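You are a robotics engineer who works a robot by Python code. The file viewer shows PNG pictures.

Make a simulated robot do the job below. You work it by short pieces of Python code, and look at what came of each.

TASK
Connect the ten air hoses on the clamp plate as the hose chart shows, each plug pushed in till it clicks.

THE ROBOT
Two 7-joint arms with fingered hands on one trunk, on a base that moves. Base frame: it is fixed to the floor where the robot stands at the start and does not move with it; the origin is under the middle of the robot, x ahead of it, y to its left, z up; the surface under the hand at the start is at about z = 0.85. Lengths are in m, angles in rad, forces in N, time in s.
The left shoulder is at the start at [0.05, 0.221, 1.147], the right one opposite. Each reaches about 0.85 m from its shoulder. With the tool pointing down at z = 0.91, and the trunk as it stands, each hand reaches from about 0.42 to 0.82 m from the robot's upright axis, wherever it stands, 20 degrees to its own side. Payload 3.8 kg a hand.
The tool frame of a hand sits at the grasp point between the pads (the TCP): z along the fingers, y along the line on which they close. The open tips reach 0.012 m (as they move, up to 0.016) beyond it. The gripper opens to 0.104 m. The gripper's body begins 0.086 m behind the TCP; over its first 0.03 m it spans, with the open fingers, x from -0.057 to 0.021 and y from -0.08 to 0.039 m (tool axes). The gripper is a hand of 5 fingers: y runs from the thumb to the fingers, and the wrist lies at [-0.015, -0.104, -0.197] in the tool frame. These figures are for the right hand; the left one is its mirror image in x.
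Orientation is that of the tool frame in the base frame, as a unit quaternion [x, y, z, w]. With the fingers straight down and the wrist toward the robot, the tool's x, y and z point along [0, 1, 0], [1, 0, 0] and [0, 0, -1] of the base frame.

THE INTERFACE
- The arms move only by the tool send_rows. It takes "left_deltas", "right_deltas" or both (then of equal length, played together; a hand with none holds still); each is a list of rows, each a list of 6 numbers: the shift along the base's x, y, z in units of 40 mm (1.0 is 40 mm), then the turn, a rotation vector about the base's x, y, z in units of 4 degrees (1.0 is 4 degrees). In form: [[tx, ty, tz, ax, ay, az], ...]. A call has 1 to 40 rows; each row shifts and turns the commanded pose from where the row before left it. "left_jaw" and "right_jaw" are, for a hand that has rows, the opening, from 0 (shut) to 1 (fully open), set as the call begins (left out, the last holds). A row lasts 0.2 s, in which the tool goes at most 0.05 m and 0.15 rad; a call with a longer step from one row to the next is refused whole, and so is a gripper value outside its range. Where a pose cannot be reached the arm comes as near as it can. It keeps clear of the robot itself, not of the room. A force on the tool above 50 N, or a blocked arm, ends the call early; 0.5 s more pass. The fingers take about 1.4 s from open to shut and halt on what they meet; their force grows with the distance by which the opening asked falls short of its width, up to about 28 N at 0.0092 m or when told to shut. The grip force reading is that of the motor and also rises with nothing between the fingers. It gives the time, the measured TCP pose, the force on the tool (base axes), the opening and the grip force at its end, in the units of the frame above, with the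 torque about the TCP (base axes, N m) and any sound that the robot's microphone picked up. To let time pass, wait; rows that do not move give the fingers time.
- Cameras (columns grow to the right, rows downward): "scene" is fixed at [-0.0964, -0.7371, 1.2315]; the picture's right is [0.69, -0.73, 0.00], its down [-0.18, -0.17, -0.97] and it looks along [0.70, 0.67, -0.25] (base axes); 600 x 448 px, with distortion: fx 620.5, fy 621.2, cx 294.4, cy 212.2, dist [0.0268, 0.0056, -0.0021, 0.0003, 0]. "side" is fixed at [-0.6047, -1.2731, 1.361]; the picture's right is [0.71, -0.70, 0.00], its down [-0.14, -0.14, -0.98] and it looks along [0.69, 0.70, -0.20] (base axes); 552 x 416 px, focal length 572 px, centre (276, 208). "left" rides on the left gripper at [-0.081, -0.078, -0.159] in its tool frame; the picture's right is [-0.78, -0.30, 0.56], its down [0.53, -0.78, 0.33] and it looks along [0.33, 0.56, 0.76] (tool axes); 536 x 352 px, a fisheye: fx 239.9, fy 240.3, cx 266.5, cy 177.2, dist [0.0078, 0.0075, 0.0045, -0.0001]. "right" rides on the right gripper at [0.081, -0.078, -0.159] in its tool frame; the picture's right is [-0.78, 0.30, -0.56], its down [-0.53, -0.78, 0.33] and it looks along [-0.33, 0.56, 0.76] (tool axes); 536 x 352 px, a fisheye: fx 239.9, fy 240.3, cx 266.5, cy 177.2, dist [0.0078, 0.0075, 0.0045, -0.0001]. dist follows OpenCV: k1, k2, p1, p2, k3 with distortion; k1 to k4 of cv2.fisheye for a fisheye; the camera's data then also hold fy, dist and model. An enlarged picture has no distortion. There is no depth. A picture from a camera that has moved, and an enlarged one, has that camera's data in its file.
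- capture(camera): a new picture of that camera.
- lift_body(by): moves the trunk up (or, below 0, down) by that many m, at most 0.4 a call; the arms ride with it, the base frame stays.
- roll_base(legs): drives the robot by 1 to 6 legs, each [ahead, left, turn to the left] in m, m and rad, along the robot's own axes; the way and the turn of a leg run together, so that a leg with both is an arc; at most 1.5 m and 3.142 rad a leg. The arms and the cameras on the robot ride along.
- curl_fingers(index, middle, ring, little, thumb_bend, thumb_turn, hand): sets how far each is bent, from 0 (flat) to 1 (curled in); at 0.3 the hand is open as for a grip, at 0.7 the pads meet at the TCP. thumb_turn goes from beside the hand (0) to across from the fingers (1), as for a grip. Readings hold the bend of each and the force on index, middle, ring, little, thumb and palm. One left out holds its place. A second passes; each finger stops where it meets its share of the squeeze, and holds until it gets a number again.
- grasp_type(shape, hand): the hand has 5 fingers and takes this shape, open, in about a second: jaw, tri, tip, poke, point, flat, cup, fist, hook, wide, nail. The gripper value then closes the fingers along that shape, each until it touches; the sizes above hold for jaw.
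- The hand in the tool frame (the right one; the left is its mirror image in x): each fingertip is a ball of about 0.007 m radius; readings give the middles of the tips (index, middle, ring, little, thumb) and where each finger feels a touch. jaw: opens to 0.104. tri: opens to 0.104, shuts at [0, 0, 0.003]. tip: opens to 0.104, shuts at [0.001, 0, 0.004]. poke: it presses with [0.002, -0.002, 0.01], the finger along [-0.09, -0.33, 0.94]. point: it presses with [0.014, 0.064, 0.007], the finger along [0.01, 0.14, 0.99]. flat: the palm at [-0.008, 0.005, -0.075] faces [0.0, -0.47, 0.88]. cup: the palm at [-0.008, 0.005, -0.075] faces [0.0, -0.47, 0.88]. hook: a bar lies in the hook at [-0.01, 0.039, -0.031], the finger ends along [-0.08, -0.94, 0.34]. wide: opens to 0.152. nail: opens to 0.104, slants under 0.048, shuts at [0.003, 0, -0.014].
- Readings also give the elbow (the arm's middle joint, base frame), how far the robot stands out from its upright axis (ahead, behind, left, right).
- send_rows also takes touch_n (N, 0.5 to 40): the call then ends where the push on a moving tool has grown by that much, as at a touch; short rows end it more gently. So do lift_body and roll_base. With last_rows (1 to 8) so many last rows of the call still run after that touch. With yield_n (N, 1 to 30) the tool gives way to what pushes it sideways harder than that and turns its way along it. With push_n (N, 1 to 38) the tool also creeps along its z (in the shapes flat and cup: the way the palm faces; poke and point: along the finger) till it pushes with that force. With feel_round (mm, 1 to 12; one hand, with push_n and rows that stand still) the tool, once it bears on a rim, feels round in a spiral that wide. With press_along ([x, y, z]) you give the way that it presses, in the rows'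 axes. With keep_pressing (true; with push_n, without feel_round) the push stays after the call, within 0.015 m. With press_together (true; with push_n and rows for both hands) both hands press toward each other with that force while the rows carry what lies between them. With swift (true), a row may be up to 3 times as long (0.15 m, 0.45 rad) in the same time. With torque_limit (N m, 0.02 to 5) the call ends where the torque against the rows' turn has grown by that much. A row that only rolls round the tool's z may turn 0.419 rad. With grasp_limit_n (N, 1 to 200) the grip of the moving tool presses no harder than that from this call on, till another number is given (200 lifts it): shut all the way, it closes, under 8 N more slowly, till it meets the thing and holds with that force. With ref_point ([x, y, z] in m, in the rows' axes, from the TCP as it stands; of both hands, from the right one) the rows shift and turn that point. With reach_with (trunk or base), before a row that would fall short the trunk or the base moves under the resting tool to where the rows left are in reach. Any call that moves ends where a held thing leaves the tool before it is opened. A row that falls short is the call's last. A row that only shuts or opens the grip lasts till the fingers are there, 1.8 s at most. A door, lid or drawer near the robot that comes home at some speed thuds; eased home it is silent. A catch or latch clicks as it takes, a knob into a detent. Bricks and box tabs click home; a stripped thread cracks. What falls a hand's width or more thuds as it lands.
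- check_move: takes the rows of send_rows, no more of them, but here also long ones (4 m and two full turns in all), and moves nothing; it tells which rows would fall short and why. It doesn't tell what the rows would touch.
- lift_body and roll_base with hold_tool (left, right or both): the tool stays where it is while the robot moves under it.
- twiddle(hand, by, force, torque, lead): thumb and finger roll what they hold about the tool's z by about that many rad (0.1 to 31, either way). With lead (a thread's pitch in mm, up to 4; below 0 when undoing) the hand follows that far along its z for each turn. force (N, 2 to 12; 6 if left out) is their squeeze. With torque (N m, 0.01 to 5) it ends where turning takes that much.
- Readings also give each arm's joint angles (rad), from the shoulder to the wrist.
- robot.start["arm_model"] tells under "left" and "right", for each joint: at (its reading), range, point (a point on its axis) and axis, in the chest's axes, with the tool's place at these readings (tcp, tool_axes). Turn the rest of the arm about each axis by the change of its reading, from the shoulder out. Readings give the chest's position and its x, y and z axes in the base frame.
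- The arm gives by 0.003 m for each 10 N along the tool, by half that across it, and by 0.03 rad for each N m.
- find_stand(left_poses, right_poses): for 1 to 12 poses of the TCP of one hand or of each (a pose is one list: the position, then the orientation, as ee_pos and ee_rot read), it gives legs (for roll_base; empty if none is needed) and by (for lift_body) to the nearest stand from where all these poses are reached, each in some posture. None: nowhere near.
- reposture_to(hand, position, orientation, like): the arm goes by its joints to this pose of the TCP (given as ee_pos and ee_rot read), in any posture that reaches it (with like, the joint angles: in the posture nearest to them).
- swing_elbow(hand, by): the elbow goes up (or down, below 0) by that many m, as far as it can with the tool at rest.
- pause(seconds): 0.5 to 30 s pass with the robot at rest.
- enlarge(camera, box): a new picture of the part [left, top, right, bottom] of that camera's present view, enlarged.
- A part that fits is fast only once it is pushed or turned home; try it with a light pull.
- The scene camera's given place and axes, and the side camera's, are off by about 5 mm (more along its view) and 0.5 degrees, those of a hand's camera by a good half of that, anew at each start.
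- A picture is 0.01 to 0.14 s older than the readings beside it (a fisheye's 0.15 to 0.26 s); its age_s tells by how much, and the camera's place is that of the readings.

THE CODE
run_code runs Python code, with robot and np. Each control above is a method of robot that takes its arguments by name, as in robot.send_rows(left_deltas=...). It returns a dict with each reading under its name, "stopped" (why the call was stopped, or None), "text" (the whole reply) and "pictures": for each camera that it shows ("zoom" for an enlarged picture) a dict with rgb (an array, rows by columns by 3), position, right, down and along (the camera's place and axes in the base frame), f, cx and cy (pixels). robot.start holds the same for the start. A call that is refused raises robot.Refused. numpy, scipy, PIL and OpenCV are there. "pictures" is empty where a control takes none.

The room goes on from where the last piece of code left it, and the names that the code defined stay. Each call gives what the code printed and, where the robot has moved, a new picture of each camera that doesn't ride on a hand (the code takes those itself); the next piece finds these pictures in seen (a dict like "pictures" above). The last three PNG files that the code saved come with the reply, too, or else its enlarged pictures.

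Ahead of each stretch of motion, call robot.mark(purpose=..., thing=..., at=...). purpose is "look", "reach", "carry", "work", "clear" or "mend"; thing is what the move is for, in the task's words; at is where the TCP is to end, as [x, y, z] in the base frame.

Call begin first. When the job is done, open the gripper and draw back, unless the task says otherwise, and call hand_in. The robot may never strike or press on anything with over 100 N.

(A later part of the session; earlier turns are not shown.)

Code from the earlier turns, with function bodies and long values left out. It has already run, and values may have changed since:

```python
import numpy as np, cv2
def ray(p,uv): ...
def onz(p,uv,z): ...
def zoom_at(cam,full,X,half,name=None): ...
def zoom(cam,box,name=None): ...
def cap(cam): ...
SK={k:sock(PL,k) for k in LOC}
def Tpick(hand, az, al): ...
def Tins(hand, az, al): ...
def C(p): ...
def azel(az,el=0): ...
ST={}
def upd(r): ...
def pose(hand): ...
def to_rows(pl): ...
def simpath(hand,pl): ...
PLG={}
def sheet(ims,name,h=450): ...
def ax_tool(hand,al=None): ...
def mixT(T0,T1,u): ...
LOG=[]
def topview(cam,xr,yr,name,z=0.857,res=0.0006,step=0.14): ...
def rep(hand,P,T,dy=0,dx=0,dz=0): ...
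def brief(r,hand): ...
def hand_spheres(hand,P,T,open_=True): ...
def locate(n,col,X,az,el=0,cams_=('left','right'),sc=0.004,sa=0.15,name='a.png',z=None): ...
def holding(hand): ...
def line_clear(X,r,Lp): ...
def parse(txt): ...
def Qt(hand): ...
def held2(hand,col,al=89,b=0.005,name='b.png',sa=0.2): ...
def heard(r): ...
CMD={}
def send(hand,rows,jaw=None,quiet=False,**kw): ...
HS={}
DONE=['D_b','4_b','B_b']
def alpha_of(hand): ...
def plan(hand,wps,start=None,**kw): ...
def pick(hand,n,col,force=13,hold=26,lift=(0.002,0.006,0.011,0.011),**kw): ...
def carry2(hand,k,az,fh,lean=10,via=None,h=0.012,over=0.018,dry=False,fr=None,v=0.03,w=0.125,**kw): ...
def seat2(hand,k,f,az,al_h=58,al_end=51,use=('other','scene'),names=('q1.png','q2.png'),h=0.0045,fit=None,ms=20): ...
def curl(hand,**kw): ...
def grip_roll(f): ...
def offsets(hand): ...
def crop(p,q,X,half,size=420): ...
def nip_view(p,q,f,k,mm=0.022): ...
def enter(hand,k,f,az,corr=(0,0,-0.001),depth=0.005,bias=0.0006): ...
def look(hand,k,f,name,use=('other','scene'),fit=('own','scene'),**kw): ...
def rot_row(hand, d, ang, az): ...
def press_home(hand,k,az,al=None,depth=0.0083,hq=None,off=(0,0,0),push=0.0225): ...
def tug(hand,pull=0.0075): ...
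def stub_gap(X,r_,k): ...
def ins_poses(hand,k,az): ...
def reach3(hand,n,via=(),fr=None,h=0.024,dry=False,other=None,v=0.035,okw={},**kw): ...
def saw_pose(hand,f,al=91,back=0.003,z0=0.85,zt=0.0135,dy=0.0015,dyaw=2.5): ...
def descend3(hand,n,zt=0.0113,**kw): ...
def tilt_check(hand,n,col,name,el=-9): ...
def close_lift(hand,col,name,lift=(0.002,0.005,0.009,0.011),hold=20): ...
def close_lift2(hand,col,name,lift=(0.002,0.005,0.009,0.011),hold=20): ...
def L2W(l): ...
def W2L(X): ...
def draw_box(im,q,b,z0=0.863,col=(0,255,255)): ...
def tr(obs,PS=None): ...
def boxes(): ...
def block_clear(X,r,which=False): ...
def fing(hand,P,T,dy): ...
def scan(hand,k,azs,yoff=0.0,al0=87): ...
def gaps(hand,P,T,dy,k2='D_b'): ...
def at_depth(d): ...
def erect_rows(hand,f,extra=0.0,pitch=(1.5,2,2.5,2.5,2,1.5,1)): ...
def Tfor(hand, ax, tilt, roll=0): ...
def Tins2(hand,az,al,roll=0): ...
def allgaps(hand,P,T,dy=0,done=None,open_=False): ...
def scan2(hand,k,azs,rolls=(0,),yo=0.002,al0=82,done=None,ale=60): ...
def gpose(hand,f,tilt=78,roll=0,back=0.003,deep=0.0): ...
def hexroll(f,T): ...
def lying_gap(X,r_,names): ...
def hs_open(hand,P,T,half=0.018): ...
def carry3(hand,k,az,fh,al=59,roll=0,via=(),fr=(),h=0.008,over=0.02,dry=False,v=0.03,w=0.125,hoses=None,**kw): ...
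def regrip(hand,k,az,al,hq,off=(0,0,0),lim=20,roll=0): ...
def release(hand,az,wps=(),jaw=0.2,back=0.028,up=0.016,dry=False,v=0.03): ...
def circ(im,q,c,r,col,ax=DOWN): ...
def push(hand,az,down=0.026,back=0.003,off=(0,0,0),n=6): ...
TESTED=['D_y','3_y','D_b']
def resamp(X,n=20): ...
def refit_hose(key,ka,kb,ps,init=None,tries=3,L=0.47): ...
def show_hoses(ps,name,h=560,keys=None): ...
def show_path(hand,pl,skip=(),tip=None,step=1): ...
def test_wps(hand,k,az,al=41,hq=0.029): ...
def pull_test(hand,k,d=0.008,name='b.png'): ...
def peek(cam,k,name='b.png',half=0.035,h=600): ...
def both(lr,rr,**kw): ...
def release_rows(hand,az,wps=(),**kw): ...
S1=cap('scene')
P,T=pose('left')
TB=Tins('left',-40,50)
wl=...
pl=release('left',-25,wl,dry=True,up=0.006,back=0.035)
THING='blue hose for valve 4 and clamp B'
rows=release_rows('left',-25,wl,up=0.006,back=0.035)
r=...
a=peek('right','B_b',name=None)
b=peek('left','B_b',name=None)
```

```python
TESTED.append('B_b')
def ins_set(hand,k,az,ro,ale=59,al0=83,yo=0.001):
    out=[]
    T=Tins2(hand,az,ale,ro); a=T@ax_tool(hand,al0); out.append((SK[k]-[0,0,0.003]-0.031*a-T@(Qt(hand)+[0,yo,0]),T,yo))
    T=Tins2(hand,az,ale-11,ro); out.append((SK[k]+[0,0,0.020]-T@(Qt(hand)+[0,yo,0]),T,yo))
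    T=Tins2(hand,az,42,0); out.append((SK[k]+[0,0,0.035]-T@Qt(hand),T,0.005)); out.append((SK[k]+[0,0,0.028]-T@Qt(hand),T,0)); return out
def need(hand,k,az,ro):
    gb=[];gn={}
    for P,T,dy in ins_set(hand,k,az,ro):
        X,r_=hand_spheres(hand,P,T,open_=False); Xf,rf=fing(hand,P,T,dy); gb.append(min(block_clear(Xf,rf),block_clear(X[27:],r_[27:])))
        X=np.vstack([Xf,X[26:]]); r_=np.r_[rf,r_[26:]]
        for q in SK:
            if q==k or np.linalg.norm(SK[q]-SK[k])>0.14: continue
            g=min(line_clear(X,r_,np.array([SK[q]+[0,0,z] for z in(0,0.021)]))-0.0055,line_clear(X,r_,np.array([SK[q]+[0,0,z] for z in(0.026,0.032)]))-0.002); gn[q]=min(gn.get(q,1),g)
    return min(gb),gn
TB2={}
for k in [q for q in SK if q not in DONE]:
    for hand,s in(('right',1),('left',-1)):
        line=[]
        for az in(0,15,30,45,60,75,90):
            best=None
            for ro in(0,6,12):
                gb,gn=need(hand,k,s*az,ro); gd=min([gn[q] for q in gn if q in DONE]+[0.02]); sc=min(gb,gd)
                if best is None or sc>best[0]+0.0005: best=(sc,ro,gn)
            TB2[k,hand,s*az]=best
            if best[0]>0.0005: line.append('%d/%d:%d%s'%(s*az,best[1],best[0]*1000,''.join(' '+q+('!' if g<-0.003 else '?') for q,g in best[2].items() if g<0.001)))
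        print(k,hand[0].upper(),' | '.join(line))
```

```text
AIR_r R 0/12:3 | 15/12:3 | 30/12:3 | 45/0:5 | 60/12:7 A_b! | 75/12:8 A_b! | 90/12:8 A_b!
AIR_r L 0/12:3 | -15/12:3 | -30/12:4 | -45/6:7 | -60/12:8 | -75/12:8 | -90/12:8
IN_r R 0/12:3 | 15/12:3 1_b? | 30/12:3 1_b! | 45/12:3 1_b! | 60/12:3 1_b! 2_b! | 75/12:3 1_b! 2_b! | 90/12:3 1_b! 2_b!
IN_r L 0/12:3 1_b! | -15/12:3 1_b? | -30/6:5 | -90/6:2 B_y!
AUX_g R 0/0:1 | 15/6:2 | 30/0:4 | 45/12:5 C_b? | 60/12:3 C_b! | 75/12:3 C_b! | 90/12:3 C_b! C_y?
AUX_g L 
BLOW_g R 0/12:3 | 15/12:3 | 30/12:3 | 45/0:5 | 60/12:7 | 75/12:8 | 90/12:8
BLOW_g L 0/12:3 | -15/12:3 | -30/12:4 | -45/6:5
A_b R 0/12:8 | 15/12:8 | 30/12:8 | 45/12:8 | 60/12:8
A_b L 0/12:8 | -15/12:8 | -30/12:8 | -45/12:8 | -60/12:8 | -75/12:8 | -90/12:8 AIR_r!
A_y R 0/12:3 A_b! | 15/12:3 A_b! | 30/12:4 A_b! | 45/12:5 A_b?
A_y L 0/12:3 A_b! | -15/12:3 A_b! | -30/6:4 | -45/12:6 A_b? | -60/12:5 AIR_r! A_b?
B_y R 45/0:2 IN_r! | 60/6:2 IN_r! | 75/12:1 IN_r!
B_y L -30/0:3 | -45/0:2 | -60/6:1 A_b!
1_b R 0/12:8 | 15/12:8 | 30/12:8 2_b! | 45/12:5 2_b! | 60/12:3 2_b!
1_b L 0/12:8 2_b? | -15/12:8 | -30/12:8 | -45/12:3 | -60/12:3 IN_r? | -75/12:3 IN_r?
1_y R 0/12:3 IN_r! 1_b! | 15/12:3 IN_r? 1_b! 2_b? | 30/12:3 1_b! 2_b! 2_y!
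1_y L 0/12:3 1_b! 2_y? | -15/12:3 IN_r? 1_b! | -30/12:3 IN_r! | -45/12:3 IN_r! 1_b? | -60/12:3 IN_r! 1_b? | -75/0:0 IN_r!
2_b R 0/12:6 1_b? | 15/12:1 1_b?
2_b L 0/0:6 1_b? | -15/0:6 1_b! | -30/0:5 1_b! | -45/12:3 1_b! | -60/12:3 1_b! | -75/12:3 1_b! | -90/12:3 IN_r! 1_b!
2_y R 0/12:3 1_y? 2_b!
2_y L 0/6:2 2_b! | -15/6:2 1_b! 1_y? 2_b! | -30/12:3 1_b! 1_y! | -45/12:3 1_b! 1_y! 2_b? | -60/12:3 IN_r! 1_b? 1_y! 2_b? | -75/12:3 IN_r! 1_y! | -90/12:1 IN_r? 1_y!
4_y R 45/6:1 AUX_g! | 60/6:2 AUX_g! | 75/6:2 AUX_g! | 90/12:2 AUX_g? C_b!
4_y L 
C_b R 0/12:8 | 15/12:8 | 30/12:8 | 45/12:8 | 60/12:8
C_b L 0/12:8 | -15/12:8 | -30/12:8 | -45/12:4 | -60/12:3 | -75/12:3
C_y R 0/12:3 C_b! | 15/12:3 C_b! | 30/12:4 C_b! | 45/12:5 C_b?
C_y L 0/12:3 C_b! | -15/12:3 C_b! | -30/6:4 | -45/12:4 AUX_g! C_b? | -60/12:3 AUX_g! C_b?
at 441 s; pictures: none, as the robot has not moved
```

```python
robot.mark(purpose='work',thing=THING,at=list(map(float,pose('left')[0]-[0,0,0.003])))
r=send('left',[[-0.001/0.04,0,-0.0055/0.04,0,0,0]]*3)
TL=Tins('left',-62,38); PLw=np.array([0.585,0.20,0.99])
lr=release_rows('left',-40,[(PLw,TL)],up=0.016,back=0.035)
Pr,Tr=pose('right'); Tg=Tpick('right',-68,94); PRw=np.array([0.475,-0.16,0.975])
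plr=plan('right',[(PRw,Tg)]); show_path('right',plr,step=3)
THING='yellow hose for clamp B and valve 4'
robot.mark(purpose='reach',thing=THING,at=[0.487,0.097,0.863])
r=both(lr,to_rows(plr),left_jaw=0.21,grasp_limit_n=200)
_=cap('side'); pl_=cap('left'); pr_=cap('right'); sheet([pl_,pr_],'b.png',560)
```

```text
t=442.0 ee_pos=[0.6811, 0.1341, 0.9376] wrist_force=[8.0, -2.0, 12.7] finger forces=[11.3, 15.7, 0.1, 0.0, 20.2, 0.0] tips [[-4.6, 3.7, 2.8], [15.0, 10.6, 3.4], [1.4, -11.0, 1.7]] 
[ 0.597 -0.247  1.017] [113 130 108  98] {'4Bb': 165, '3Db': 99, '3Dy': 130}
[ 0.559 -0.22   1.004] [126 143 138 130] {'4Bb': 159, '3Db': 131, '3Dy': 158}
[ 0.517 -0.19   0.989] [127 129 168 162] {'4Bb': 161, '3Db': 157, '3Dy': 194}
[ 0.479 -0.163  0.976] [115 116 183 178] {'4Bb': 143, '3Db': 169, '3Dy': 231}
err 0.0001 [ 1.41  0.57 -1.2   2.08  0.91 -1.48  1.03]
t=444.7 ee_pos=[0.585, 0.2005, 0.9883] wrist_force=[0.2, -0.4, -0.3] finger forces=[0.1, 0.1, 0.1, 0.1, 0.0, 0.0] tips [[-8.8, 17.6, 3.1], [8.1, 18.1, 3.6], [0.2, -19.3, 2.2]] 
t=444.7 ee_pos=[0.474, -0.1571, 0.9747] wrist_force=[0.2, -0.8, 0.1] finger forces=[0.0, 0.0, 0.1, 0.1, 0.1, 0.0] tips [[8.8, 17.3, 4.6], [-8.5, 18.3, 4.0], [0.6, -18.0, 2.7]]
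at 445 s; pictures: scene, side, b.png
```

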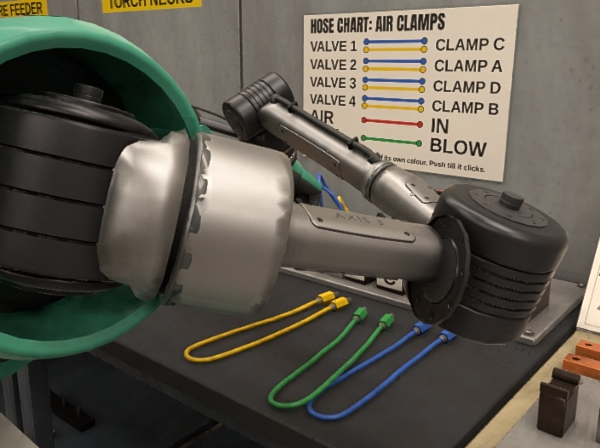

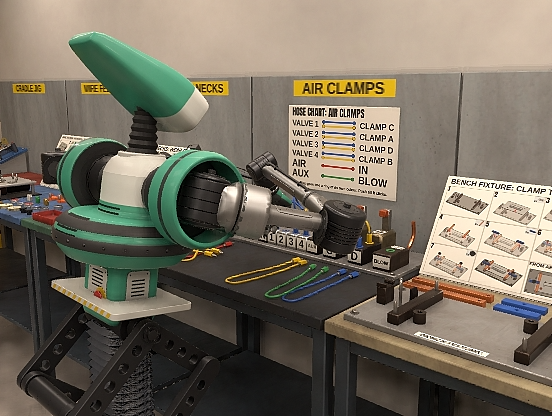

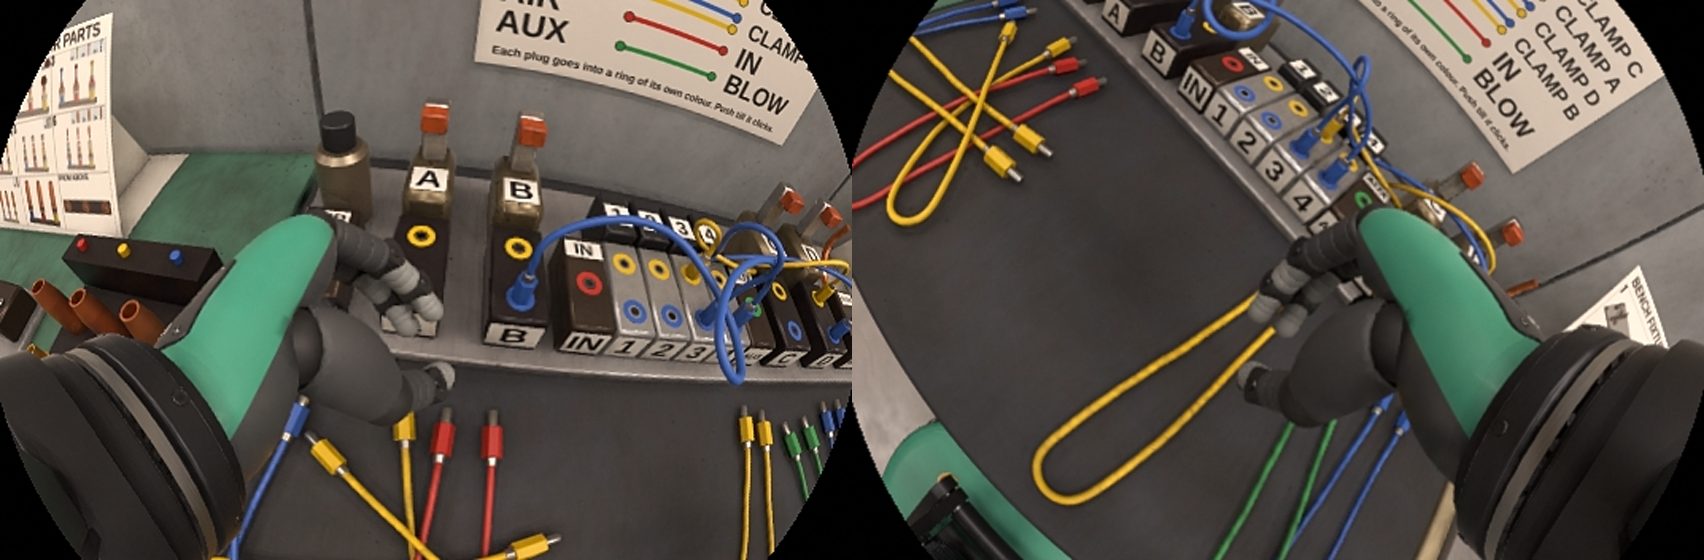

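```python
robot.mark(purpose='reach',thing=THING,at=[0.475,0.085,0.975])
r=upd(robot.roll_base(legs=[[0.0,0.24,0.0]],hold_tool='left')); LOG.append(r['text']); brief(r,'left'); brief(r,'right'); CMD.clear(); print(r['robot x, y, heading'] if 'robot x, y, heading' in r else [l for l in r['text'].split('\n') if 'heading' in l])
_=cap('side'); S1=cap('scene'); D1=cap('side'); pl_=cap('left'); pr_=cap('right'); sheet([pl_,pr_],'b.png',560)
```

```text
t=450.0 ee_pos=[0.5847, 0.202, 0.989] wrist_force=[-0.8, -0.2, -0.2] finger forces=[0.0, 0.0, 0.0, 0.0, 0.0, 0.0] tips [[-8.8, 17.6, 3.1], [8.1, 18.1, 3.6], [0.2, -19.3, 2.2]] 
t=450.0 ee_pos=[0.4756, 0.0841, 0.9738] wrist_force=[0.7, 0.4, -0.1] finger forces=[0.1, 0.0, 0.0, 0.0, 0.0, 0.0] tips [[8.8, 17.3, 4.6], [-8.5, 18.3, 4.0], [0.6, -18.0, 2.7]] 
[0.0169, 0.062, -0.001]
at 450 s; pictures: scene, side, b.png
```

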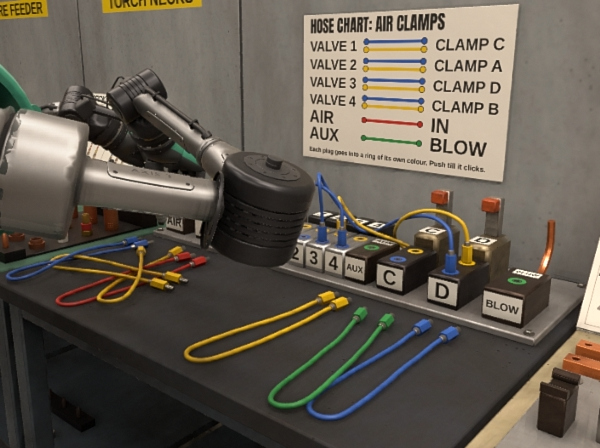

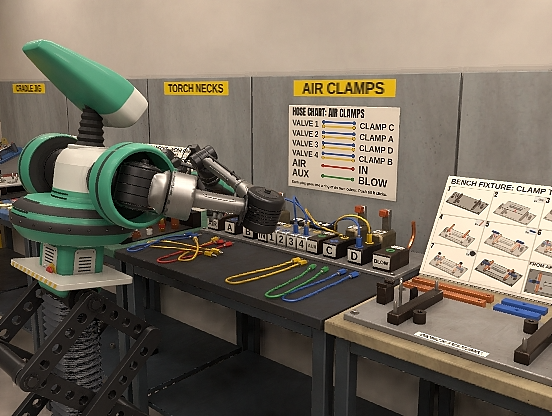

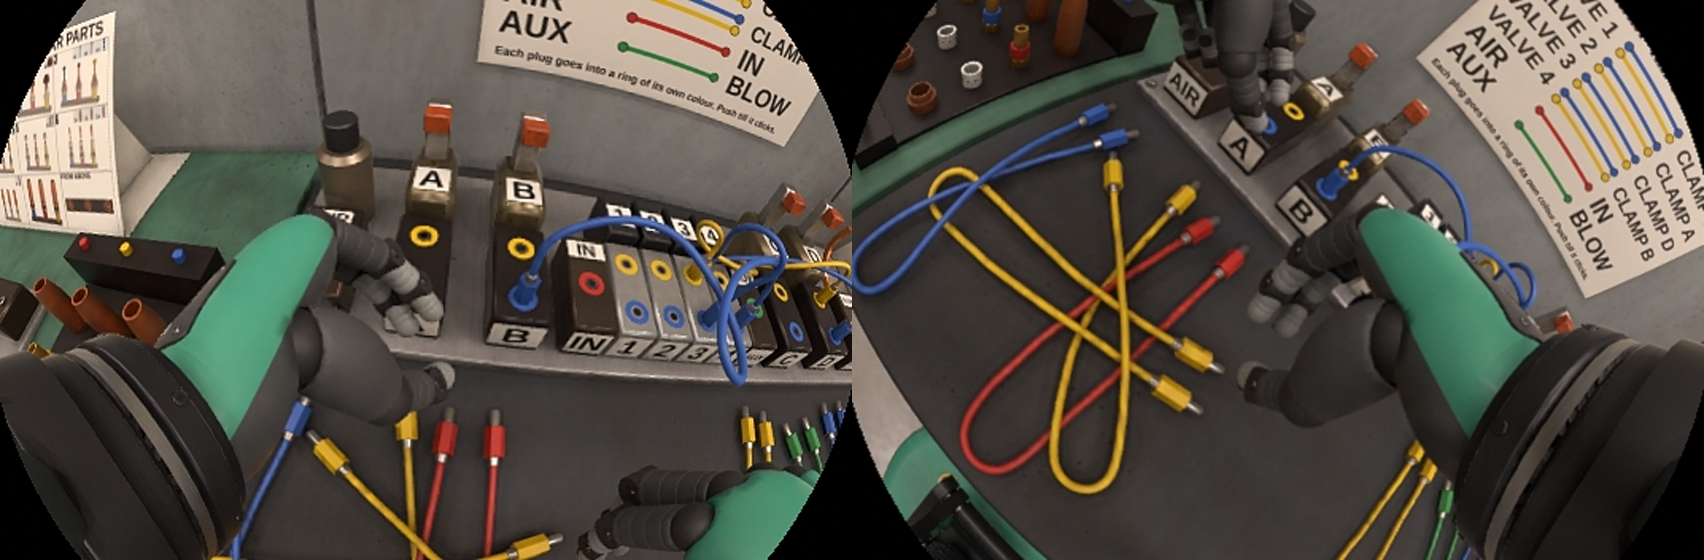

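```python
tl=topview('right',(0.28,0.66),(0.0,0.42),'a.png',res=0.0005)
fo=C(cap('right')); a=zoom_at('right',fo,[0.44,0.16,0.86],55); b=zoom_at('right',fo,[0.42,0.33,0.86],35); c=zoom_at('scene',C(S1),[0.45,0.24,0.86],75)
sheet([a,b,c],'b.png',560)
```

```text
at 450 s; pictures: a.png, b.png
```

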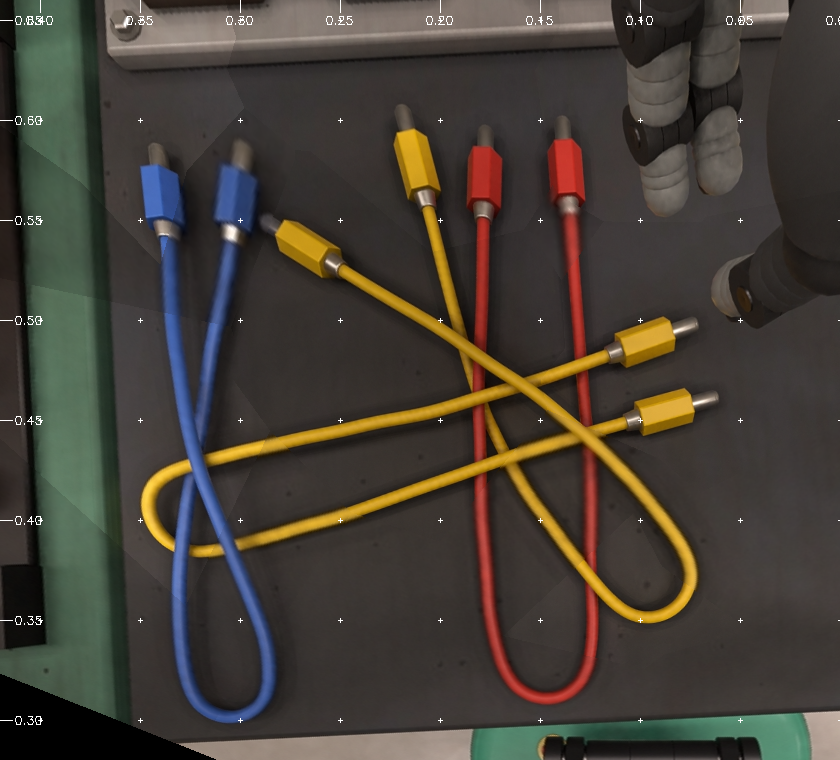

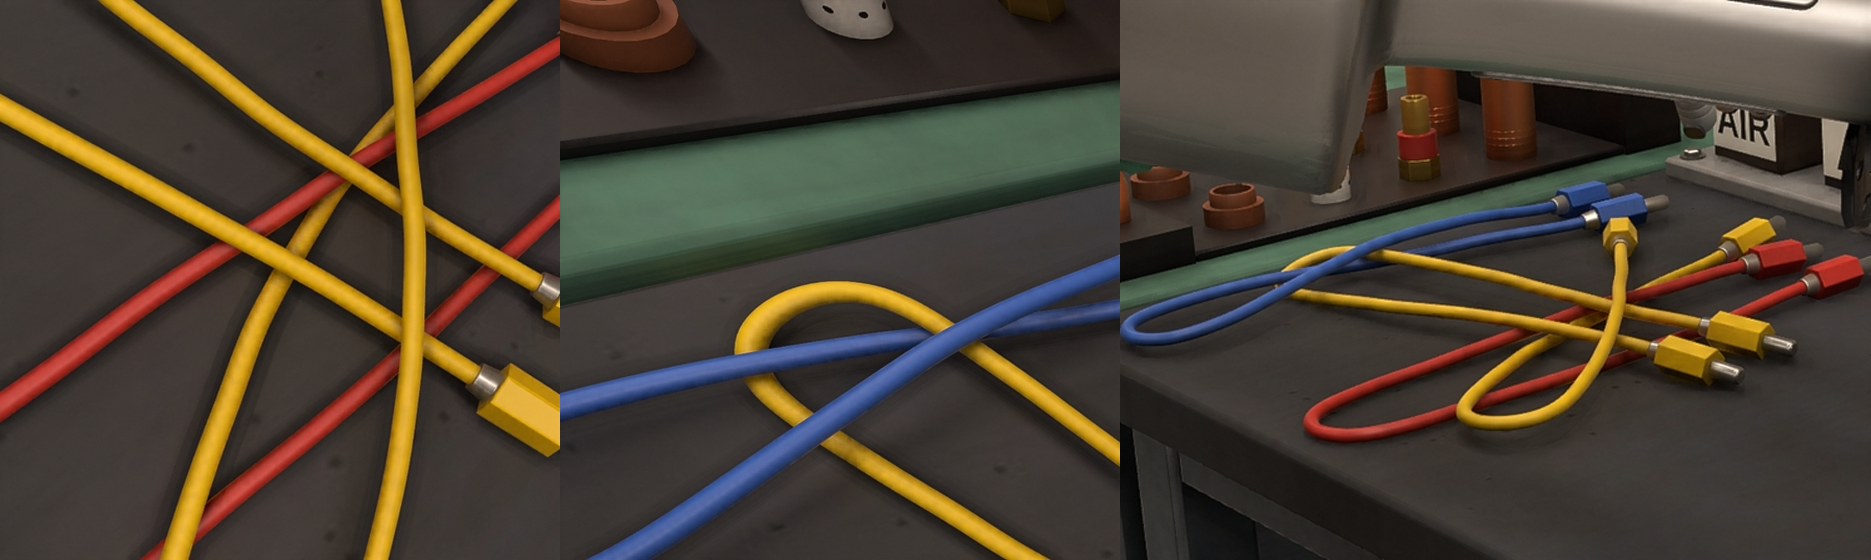

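```python
_=locate('y3L','y',[0.598,-0.1446,0.857],0,cams_=('left','scene'),z=0.0005,name='a.png'); _=locate('y3R','y',[0.593,-0.176,0.857],0,cams_=('left','scene'),z=0.0005,name='b.png')
ps=[cap('left'),cap('right'),zoom('scene',[200,110,520,349])]
refit_hose('4Bb','4_b','B_b',ps,L=0.45)
for n in('y3L','y3R'):
    Pg,Tg=saw_pose('left',PLG[n],al=94,zt=0.013); X,r_=hand_spheres('left',Pg,Tg,open_=False)
    print(n,rep('left',Pg,Tg),rep('left',Pg,Tg,dy=-0.06),{k_:int(1000*line_clear(X,r_,HS[k_])) for k_ in HS},allgaps('left',Pg,Tg,0.005))
for k,az in(('2_y',-75),('A_y',-50),('2_b',-50),('A_b',-55),('1_y',-45)):
    T=Tins2('left',az,59,8); P=SK[k]+[0,0,0.03]; X,r_=hand_spheres('left',P,T,open_=False); print(k,rep('left',P,T),{k_:int(1000*line_clear(X,r_,HS[k_])) for k_ in HS})
```

```text
y3L [ 0.5988 -0.1453  0.857 ] az -4.5 el 0.5 roll -1 cost -48.0 
[(48.0, [0.0, 0.0, 0.0]), (47.0, [0.0, 0.0, 0.0]), (47.0, [-0.0, -0.0, -0.0]), (46.8, [-0.0, 0.0, -0.0])]
y3R [ 0.5943 -0.1755  0.857 ] az -0.9 el 0.6 roll -0 cost -70.7 
[(70.7, [0.0, 0.0, 0.0]), (69.0, [-0.0, -0.0, 0.0]), (69.0, [-0.0, -0.0, -0.0]), (0.5, [-0.1, -0.2, -0.1])]
costs [66.3 66.4 66.4]
4Bb [[0.693, -0.101, 0.945], [0.695, -0.09, 0.984], [0.693, -0.065, 1.015], [0.674, -0.039, 1.037], [0.636, -0.027, 1.044], [0.599, -0.007, 1.047], [0.597, 0.032, 1.045], [0.628, 0.058, 1.038], [0.663, 0.08, 1.028], [0.68, 0.111, 1.008], [0.681, 0.132, 0.973]]
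y3L None None {'4Bb': -23, '3Db': 7, '3Dy': 98} [ 1  3 41 34]
y3R None None {'4Bb': 3, '3Db': 22, '3Dy': 103} [ 1  3 56 48]
2_y ([1.14, 0.22, -1.01, 1.13, 0.52, -0.45, 1.51], 0.62, [0.32, 0.32, 1.0]) {'4Bb': -2, '3Db': 34, '3Dy': 16}
A_y ([0.79, 0.6, -0.64, 1.59, 0.18, -0.7, 1.8], 0.92, [0.24, 0.44, 0.96]) {'4Bb': 79, '3Db': 243, '3Dy': 246}
2_b ([1.01, 0.19, -1.08, 1.48, -0.21, -1.06, 2.23], 0.59, [0.3, 0.31, 0.97]) {'4Bb': 20, '3Db': 23, '3Dy': 48}
A_b ([0.67, 0.76, -0.63, 1.81, 0.24, -0.68, 1.82], 0.7, [0.2, 0.47, 0.97]) {'4Bb': 71, '3Db': 243, '3Dy': 262}
1_y ([0.93, 0.08, -0.82, 1.31, -0.31, -0.95, 2.07], 0.48, [0.29, 0.29, 0.96]) {'4Bb': 7, '3Db': 55, '3Dy': 58}
at 450 s; pictures: a.png, b.png
```

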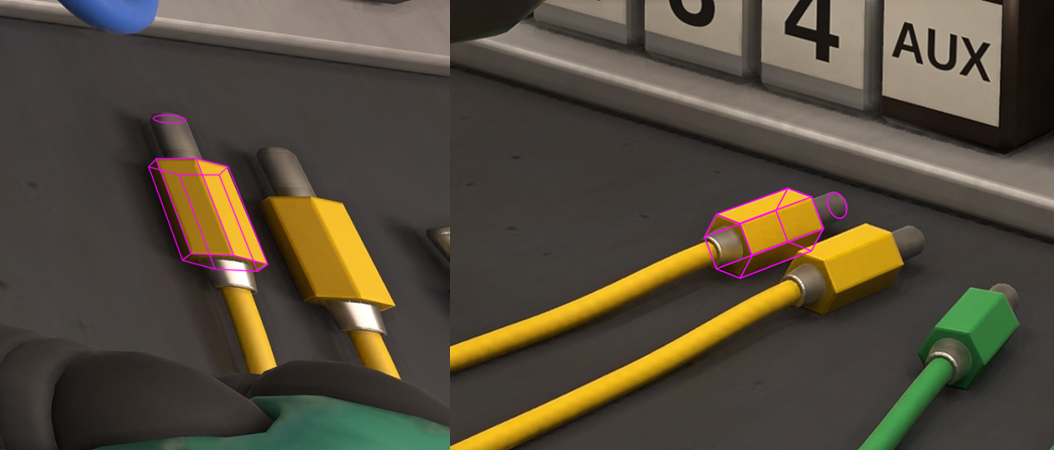

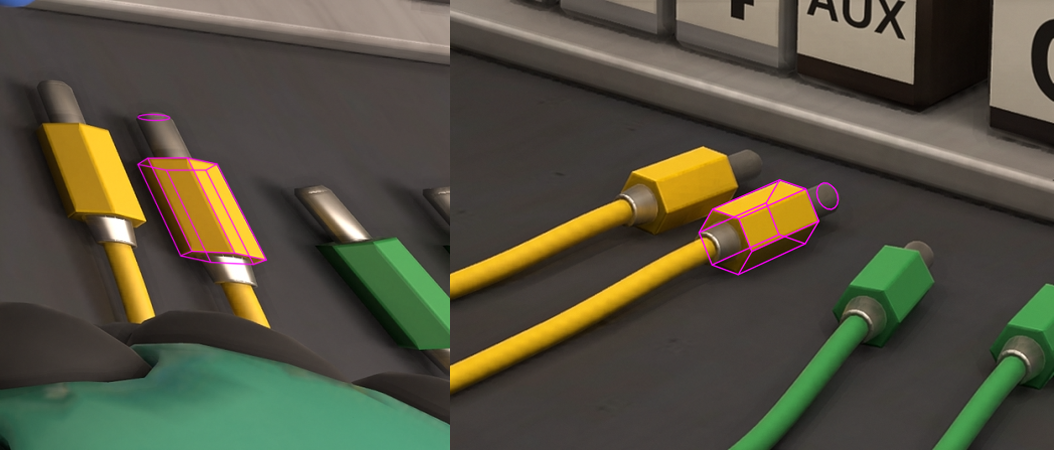

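```python
_=locate('b1L','b',[0.557,0.337,0.857],7,cams_=('right','scene'),z=0.0006,name='a.png'); _=locate('b1R','b',[0.556,0.301,0.857],-10,cams_=('right','scene'),z=0.0006,name='c.png')
Pg,Tg=saw_pose('left',PLG['b1L'],al=94,zt=0.013); print(rep('left',Pg,Tg),rep('left',Pg,Tg,dy=0.04))
def segdist(a,b,c,d):
    u=np.linspace(0,1,30)[:,None]; return np.linalg.norm((a+(b-a)*u)[:,None]-(c+(d-c)*u)[None],axis=2).min()
def sight(hand,P,T,X):
    o=simpath(hand,plan(hand,[(P,T)])); J=o[-1][-1]; cam=np.array([-0.0964,-0.7371,1.2315])
    return np.round(J[3],2),[round(segdist(cam,np.array(X),np.array(J[i]),np.array(J[j])),3) for i,j in((1,3),(3,5))],round(segdist(cam,np.array(X),np.array(J[5]),np.array(P)),3),round(max(x[1] for x in o),4),np.round(o[-1][0],2)
for P,T in(([0.50,-0.20,1.08],Tins('right',55,35)),([0.52,-0.22,1.12],Tins('right',55,25)),([0.58,-0.24,1.10],Tins('right',70,30)),([0.56,-0.28,1.0],Tins('right',62,45)),([0.50,-0.15,1.15],Tins('right',50,20))):
    print(P,sight('right',np.array(P),T,SK['2_b']+[0,0,0.01]))
p=zoom_at('right',C(cap('right')),[0.55,0.44,0.88],60); q=zoom_at('left',C(cap('left')),[0.6,0.46,0.88],70); sheet([p,q],'b.png',500)
```

```text
b1L [0.5591 0.3382 0.8575] az 8.4 el -1.9 roll 1 cost -58.8 
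[(58.8, [0.0, 0.0, 0.0]), (58.8, [-0.0, -0.2, 0.0]), (58.5, [0.0, 0.1, -0.2]), (0.4, [0.2, -0.1, 0.2])]
b1R [0.5583 0.3017 0.858 ] az -9.5 el 4.7 roll 2 cost -53.8 
[(53.8, [0.0, 0.0, 0.0]), (52.9, [0.0, -0.0, 0.0]), (52.5, [0.0, 0.0, 0.0]), (11.5, [-0.0, 0.1, -0.5])]
([1.58, 1.01, -1.63, 1.31, -0.95, 1.18, 1.9], 0.83, [0.25, 0.52, 1.12]) ([1.14, 0.9, -0.98, 1.38, 1.8, -1.34, -1.05], 0.67, [0.25, 0.54, 1.05])
[0.5, -0.2, 1.08] (array([ 0.1 , -0.45,  1.16]), [np.float64(0.083), np.float64(0.083)], np.float64(0.08), np.float64(0.0001), array([ 1.17,  1.58, -0.73,  2.34,  1.19, -1.16,  1.68]))
[0.52, -0.22, 1.12] (array([ 0.16, -0.44,  1.14]), [np.float64(0.051), np.float64(0.051)], np.float64(0.123), np.float64(0.0001), array([ 1.37,  1.32, -0.72,  2.14,  1.2 , -1.54,  1.46]))
[0.58, -0.24, 1.1] (array([ 0.17, -0.43,  1.13]), [np.float64(0.045), np.float64(0.044)], np.float64(0.14), np.float64(0.0001), array([ 1.29,  1.29, -0.74,  1.86,  1.36, -1.22,  1.04]))
[0.56, -0.28, 1.0] (array([ 0.08, -0.45,  1.16]), [np.float64(0.095), np.float64(0.052)], np.float64(0.089), np.float64(0.0001), array([ 0.97,  1.66, -0.92,  2.  ,  1.43, -0.5 ,  1.23]))
[0.5, -0.15, 1.15] (array([ 0.25, -0.39,  1.14]), [np.float64(0.054), np.float64(0.054)], np.float64(0.159), np.float64(0.0001), array([ 1.56,  0.98, -0.79,  2.15,  1.1 , -1.96,  1.66]))
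at 450 s; pictures: a.png, c.png, b.png
```

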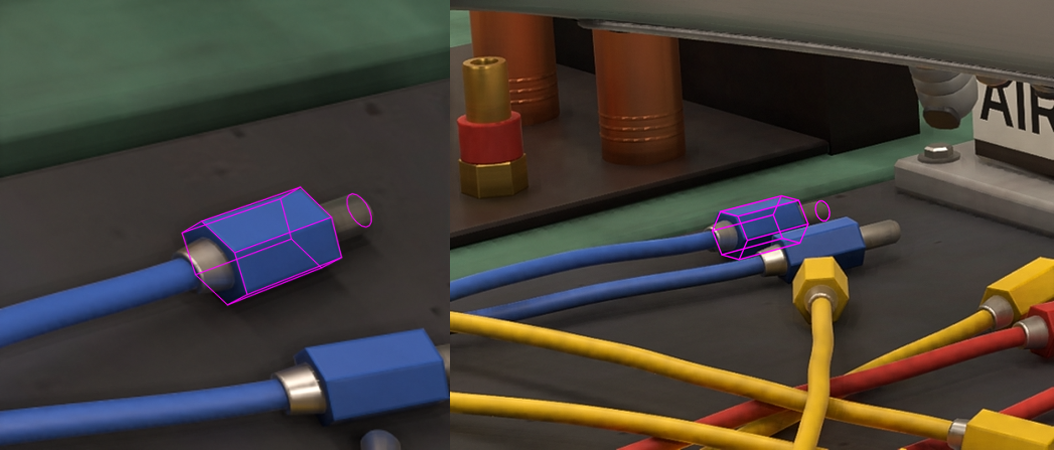

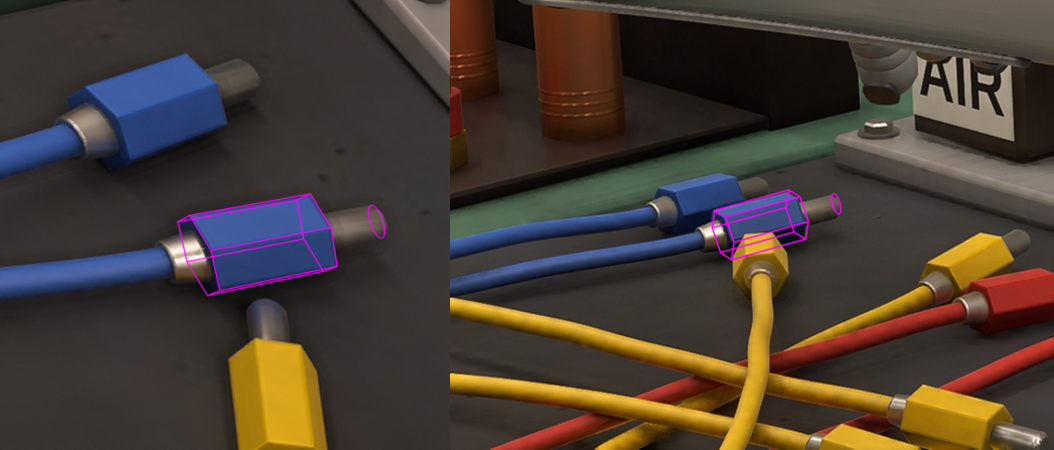

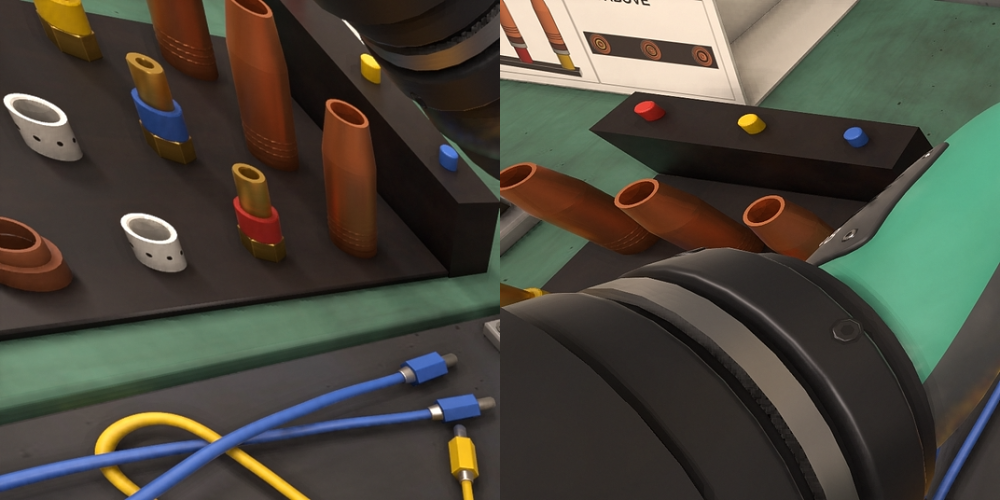

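```python
s=536/500; R=[ray(C(p),(345*s,110*s)),ray(C(q),(265*s,213*s))]
A=sum(np.eye(3)-np.outer(d,d) for o,d in R); b=sum((np.eye(3)-np.outer(d,d))@o for o,d in R); NZ=np.linalg.solve(A,b); print(NZ,[np.linalg.norm(np.cross(NZ-o,d)) for o,d in R])
print(onz(C(p),(352*s,245*s),0.862),onz(C(p),(262*s,250*s),0.862),onz(C(p),(155*s,258*s),0.862))
HS['nozzle']=np.array([NZ*[1,1,0]+[0,0,0.86],NZ])
pl=reach3('left','b1L',via=[[0.57,0.29,0.965]],fr=[0.6],dry=True,al=94,zt=0.013); show_path('left',pl,step=2)
Pg,Tg=saw_pose('left',PLG['b1L'],al=94,zt=0.013); X,r_=hand_spheres('left',Pg,Tg,open_=False); print(line_clear(X,r_,HS['nozzle'])-0.01)
```

```text
[0.58020266 0.44512235 0.94036775] [np.float64(0.0008259691997939615), np.float64(0.0008259691997939639)]
[0.57781264 0.44204884 0.862     ] [0.51998949 0.44081365 0.862     ] [0.46525378 0.43825633 0.862     ]
19 turn [  35.  -17. -104.] [ 1.17  0.94 -0.93  1.33  1.83 -1.43 -1.1 ] err 0.0001
blocks [101, 99, 97, 95, 92, 89, 87, 84, 82, 80, 76, 69, 63, 57, 52, 48, 41, 31, 27]
hoses [97, 100, 106, 111, 116, 121, 127, 125, 118, 112, 106, 100, 95, 86, 76, 68, 61, 59, 55]
[0.584 0.205 0.988] [ 81 101 104  99] {'4Bb': 99, '3Db': 242, '3Dy': 281, 'nozzle': 163}
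[0.582 0.221 0.984] [ 79  97 113 109] {'4Bb': 109, '3Db': 256, '3Dy': 293, 'nozzle': 149}
[0.578 0.239 0.979] [ 76  92 124 119] {'4Bb': 120, '3Db': 270, '3Dy': 306, 'nozzle': 138}
[0.575 0.258 0.974] [ 76  87 135 131] {'4Bb': 132, '3Db': 283, '3Dy': 319, 'nozzle': 130}
[0.572 0.277 0.969] [ 74  82 147 144] {'4Bb': 144, '3Db': 295, '3Dy': 331, 'nozzle': 118}
[0.569 0.294 0.959] [ 71  76 158 155] {'4Bb': 156, '3Db': 308, '3Dy': 343, 'nozzle': 106}
[0.564 0.31  0.941] [ 66  63 166 167] {'4Bb': 168, '3Db': 322, '3Dy': 356, 'nozzle': 94}
[0.56  0.326 0.923] [ 61  52 175 178] {'4Bb': 179, '3Db': 339, '3Dy': 370, 'nozzle': 82}
[0.556 0.338 0.901] [ 40  41 184 189] {'4Bb': 190, '3Db': 351, '3Dy': 381, 'nozzle': 66}
[0.556 0.339 0.887] [ 25  27 185 190] {'4Bb': 191, '3Db': 353, '3Dy': 382, 'nozzle': 54}
err 0.0001 [ 1.17  0.94 -0.93  1.33  1.83 -1.43 -1.1 ]
0.02549477778797689
at 450 s; pictures: none, as the robot has not moved
```

```python
THING='blue hose for valve 2 and clamp A'; K='2_b'; DEST=SK[K]
robot.mark(purpose='reach',thing=THING,at=list(map(float,Pg)))
r=curl('left',ring=0.728,thumb_turn=1.0)
r=reach3('left','b1L',via=[[0.57,0.29,0.965]],fr=[0.6],al=94,zt=0.013,other=[([0.49,-0.06,1.0],mixT(pose('right')[1],Tins('right',60,36),0.5)),([0.54,-0.19,1.04],Tins('right',60,36))],okw=dict(grasp_limit_n=200))
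print(ST['left_fingertips'],ST['left_bend'])
_=cap('side'); f=locate('b1L','b',PLG['b1L']['c'],PLG['b1L']['az'],cams_=('left',),sc=0.002,sa=0.08,name='a.png',z=0.0004)
```

```text
t=451.3 [0.62, 0.61, 0.84, 0.96, 0.62, 1.0] [[-8.8, 17.6, 3.1], [8.1, 18.1, 3.6], [24.9, -7.4, -34.1], [0.2, -19.3, 2.2]] [0.1, 0.0, 0.0, 0.1, 0.1, 0.0]
t=455.7 ee_pos=[0.5568, 0.3381, 0.8864] wrist_force=[-0.6, -0.4, -0.5] finger forces=[0.0, 0.0, 0.0, 0.0, 0.0, 0.1] tips [[-8.8, 17.6, 3.1], [8.1, 18.1, 3.6], [0.2, -19.3, 2.2]] 
t=455.7 ee_pos=[0.5386, -0.1909, 1.0414] wrist_force=[0.9, 0.4, 0.0] finger forces=[0.1, 0.0, 0.0, 0.0, 0.0, 0.0] tips [[8.8, 17.3, 4.6], [-8.5, 18.3, 4.0], [0.6, -18.0, 2.7]] 
[[-0.0088, 0.0176, 0.0031], [0.0081, 0.0181, 0.0036], [0.0266, 0.0013, -0.0042], [0.0359, -0.0075, -0.0624], [0.0002, -0.0193, 0.0022]] [0.62, 0.61, 0.72, 0.96, 0.62, 1.0]
b1L [0.5582 0.3376 0.8577] az 8.0 el -1.8 roll 0 cost -43.8 
[(43.8, [0.0, 0.0, 0.0]), (43.2, [0.0, -0.1, -0.1]), (42.3, [0.0, -0.1, -0.2]), (17.0, [0.1, -0.0, -0.0])]
at 456 s; pictures: scene, side, a.png
```

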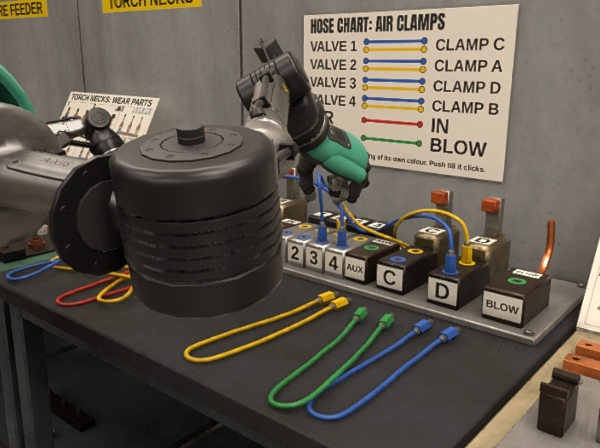

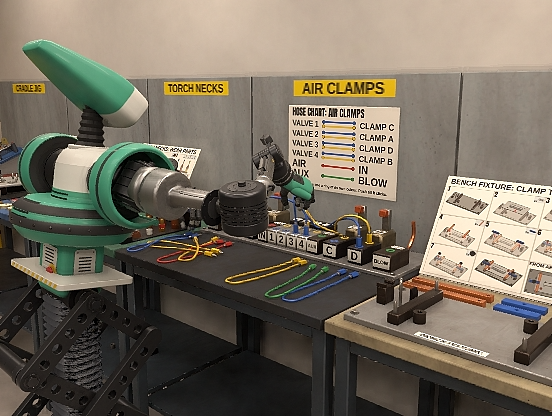

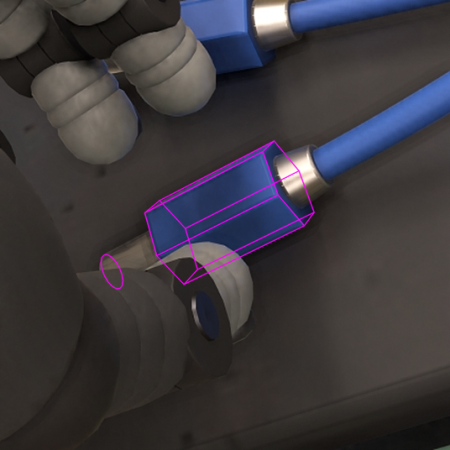

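```python
def saw_kw(hand,back=0.0033,dy=0.0012,zplug=None):
    tp=np.array(ST[hand+'_fingertips'])*1000; xr,yr,zr=abs(tp[2,0]),tp[2,1],tp[2,2]; zt=12.6+(np.mean(tp[[0,1,4],2])-4.0)*0.7
    al=90+np.degrees(np.arcsin((zt-zr-15.2)/xr)); dyaw=np.degrees((yr-(dy*1000-0.5))/xr)
    return dict(al=float(al),zt=zt/1000,back=back,dy=dy,dyaw=float(dyaw))
kw=saw_kw('left'); print(kw)
r=descend3('left','b1L',**kw); print(ST['left_fingertips'][2])
f=tilt_check('left','b1L','b','a.png')
```

```text
{'al': 91.88866156313355, 'zt': np.float64(0.011876666666666667), 'back': 0.0033, 'dy': 0.0012, 'dyaw': 1.2923860040544888}
t=457.2 ee_pos=[0.5554, 0.3396, 0.8627] wrist_force=[0.5, 0.5, 2.6] finger forces=[0.0, 0.2, 2.6, 0.0, 0.1, 0.0] tips [[-8.8, 17.6, 3.1], [8.1, 18.1, 3.6], [0.2, -19.3, 2.2]] 
[None, None, [0.023, 0.002, 0.003], None, None]
[0.0266, 0.0013, -0.0042]
tmp [0.5589 0.3373 0.859 ] az 7.9 el -11.9 roll 3 cost -52.9 
[(52.9, [0.0, 0.0, 0.0]), (52.9, [-0.1, 0.0, 0.1]), (52.5, [-0.1, 0.1, 0.1]), (18.1, [0.0, -0.2, 0.2])]
in tool [3.2 2.8 3.6]
at 457 s; pictures: scene, side, a.png
```

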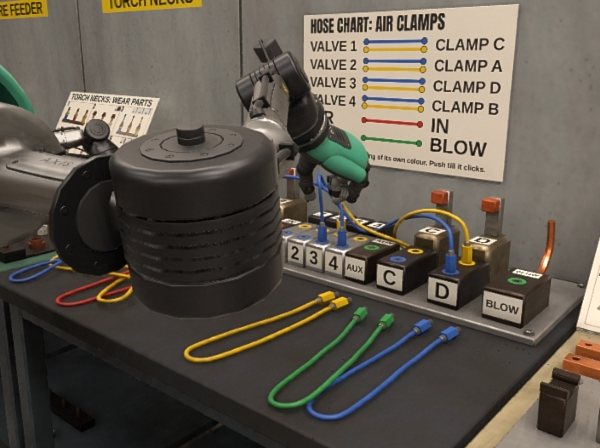

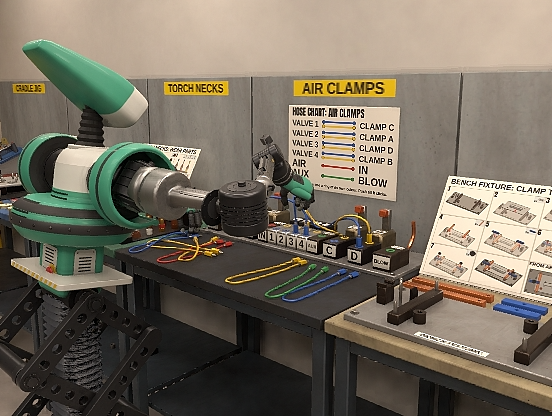

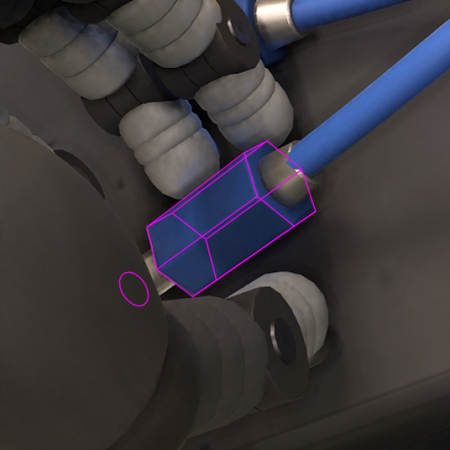

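```python
fh=close_lift2('left','b','a.png')
```

```text
t=458.5 [0.6, 0.61, 0.72, 0.96, 0.7, 1.0] [[-6.9, 16.9, 6.4], [13.2, 16.7, 5.0], [27.4, 3.4, -2.6], [0.2, -8.6, 3.2]] [3.4, 6.9, 3.3, 0.0, 9.3, 0.0]
offsets [-5.9, 2.5, -1.5]
t=459.7 ee_pos=[0.5544, 0.3389, 0.8886] wrist_force=[-0.9, 0.3, -0.7] finger forces=[6.7, 5.2, 1.0, 0.0, 11.7, 0.0] tips [[-9.0, 19.7, 6.6], [14.3, 19.0, 6.2], [-1.4, -5.2, 2.0]] 
held: centre [4.1 6.3 3.5] tilt 74.2 side -7.3 alts [(22.7, [0.0, 0.0, 0.0]), (22.4, [0.1, -0.1, -0.3]), (22.3, [0.0, -0.0, -0.0]), (22.1, [0.1, -0.1, -0.3])]
roll 12 offsets [-5.2, 1.7, -0.7]
at 460 s; pictures: scene, side, a.png
```

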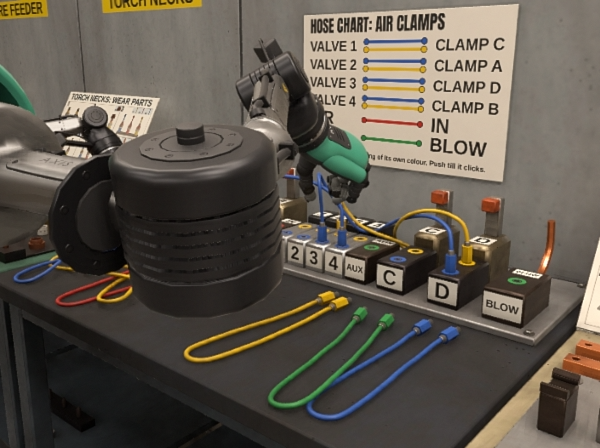

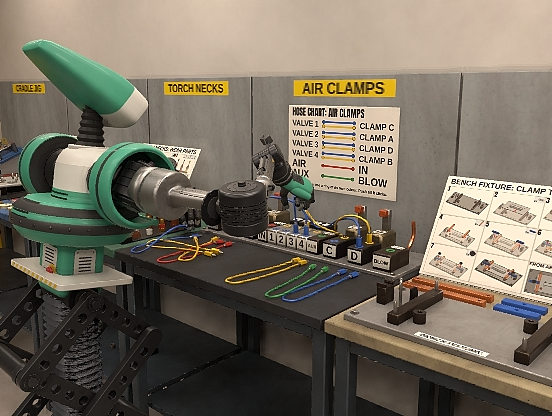

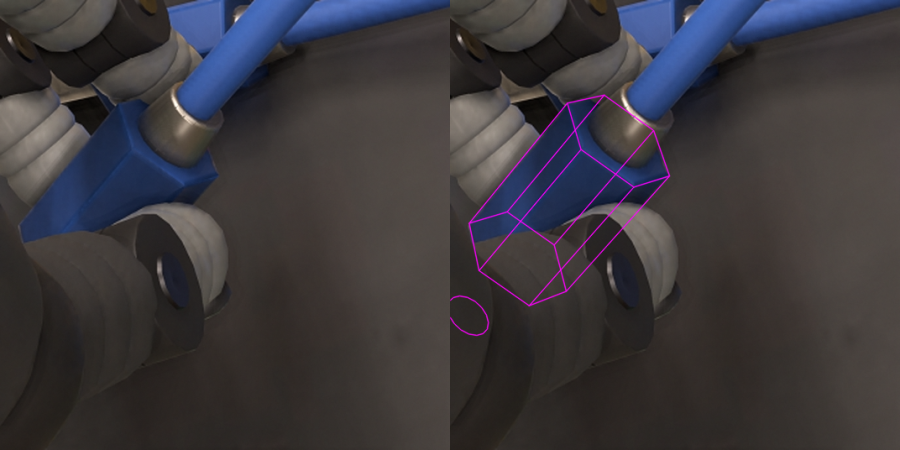

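```python
r=curl('left',ring=1.0); print(offsets('left'))
_=cap('side'); fh=held2('left','b',al=78,b=0.004,name='a.png',sa=0.12); print('roll %.0f'%grip_roll(fh),ST['left_touch'])
```

```text
t=460.9 [0.59, 0.6, 0.75, 0.96, 0.72, 1.0] [[-7.7, 19.3, 5.7], [14.2, 18.1, 5.4], [26.2, -4.8, -8.8], [0.2, -5.8, 2.9]] [5.7, 5.9, 0.0, 0.1, 11.4, 0.1]
[-4.8, -1.2, -1.6]
held: centre [5.1 5.2 2.9] tilt 76.9 side -5.2 alts [(23.5, [0.0, 0.0, 0.0]), (23.3, [-0.0, -0.0, -0.0]), (22.8, [0.3, -0.2, -0.4]), (10.8, [0.1, 0.2, 0.1])]
roll 14 [[-0.0071, 0.0161, 0.0009], [0.0132, 0.0144, 0.0042], None, None, [0.0004, -0.0011, 0.0013]]
at 461 s; pictures: scene, side, a.png
```

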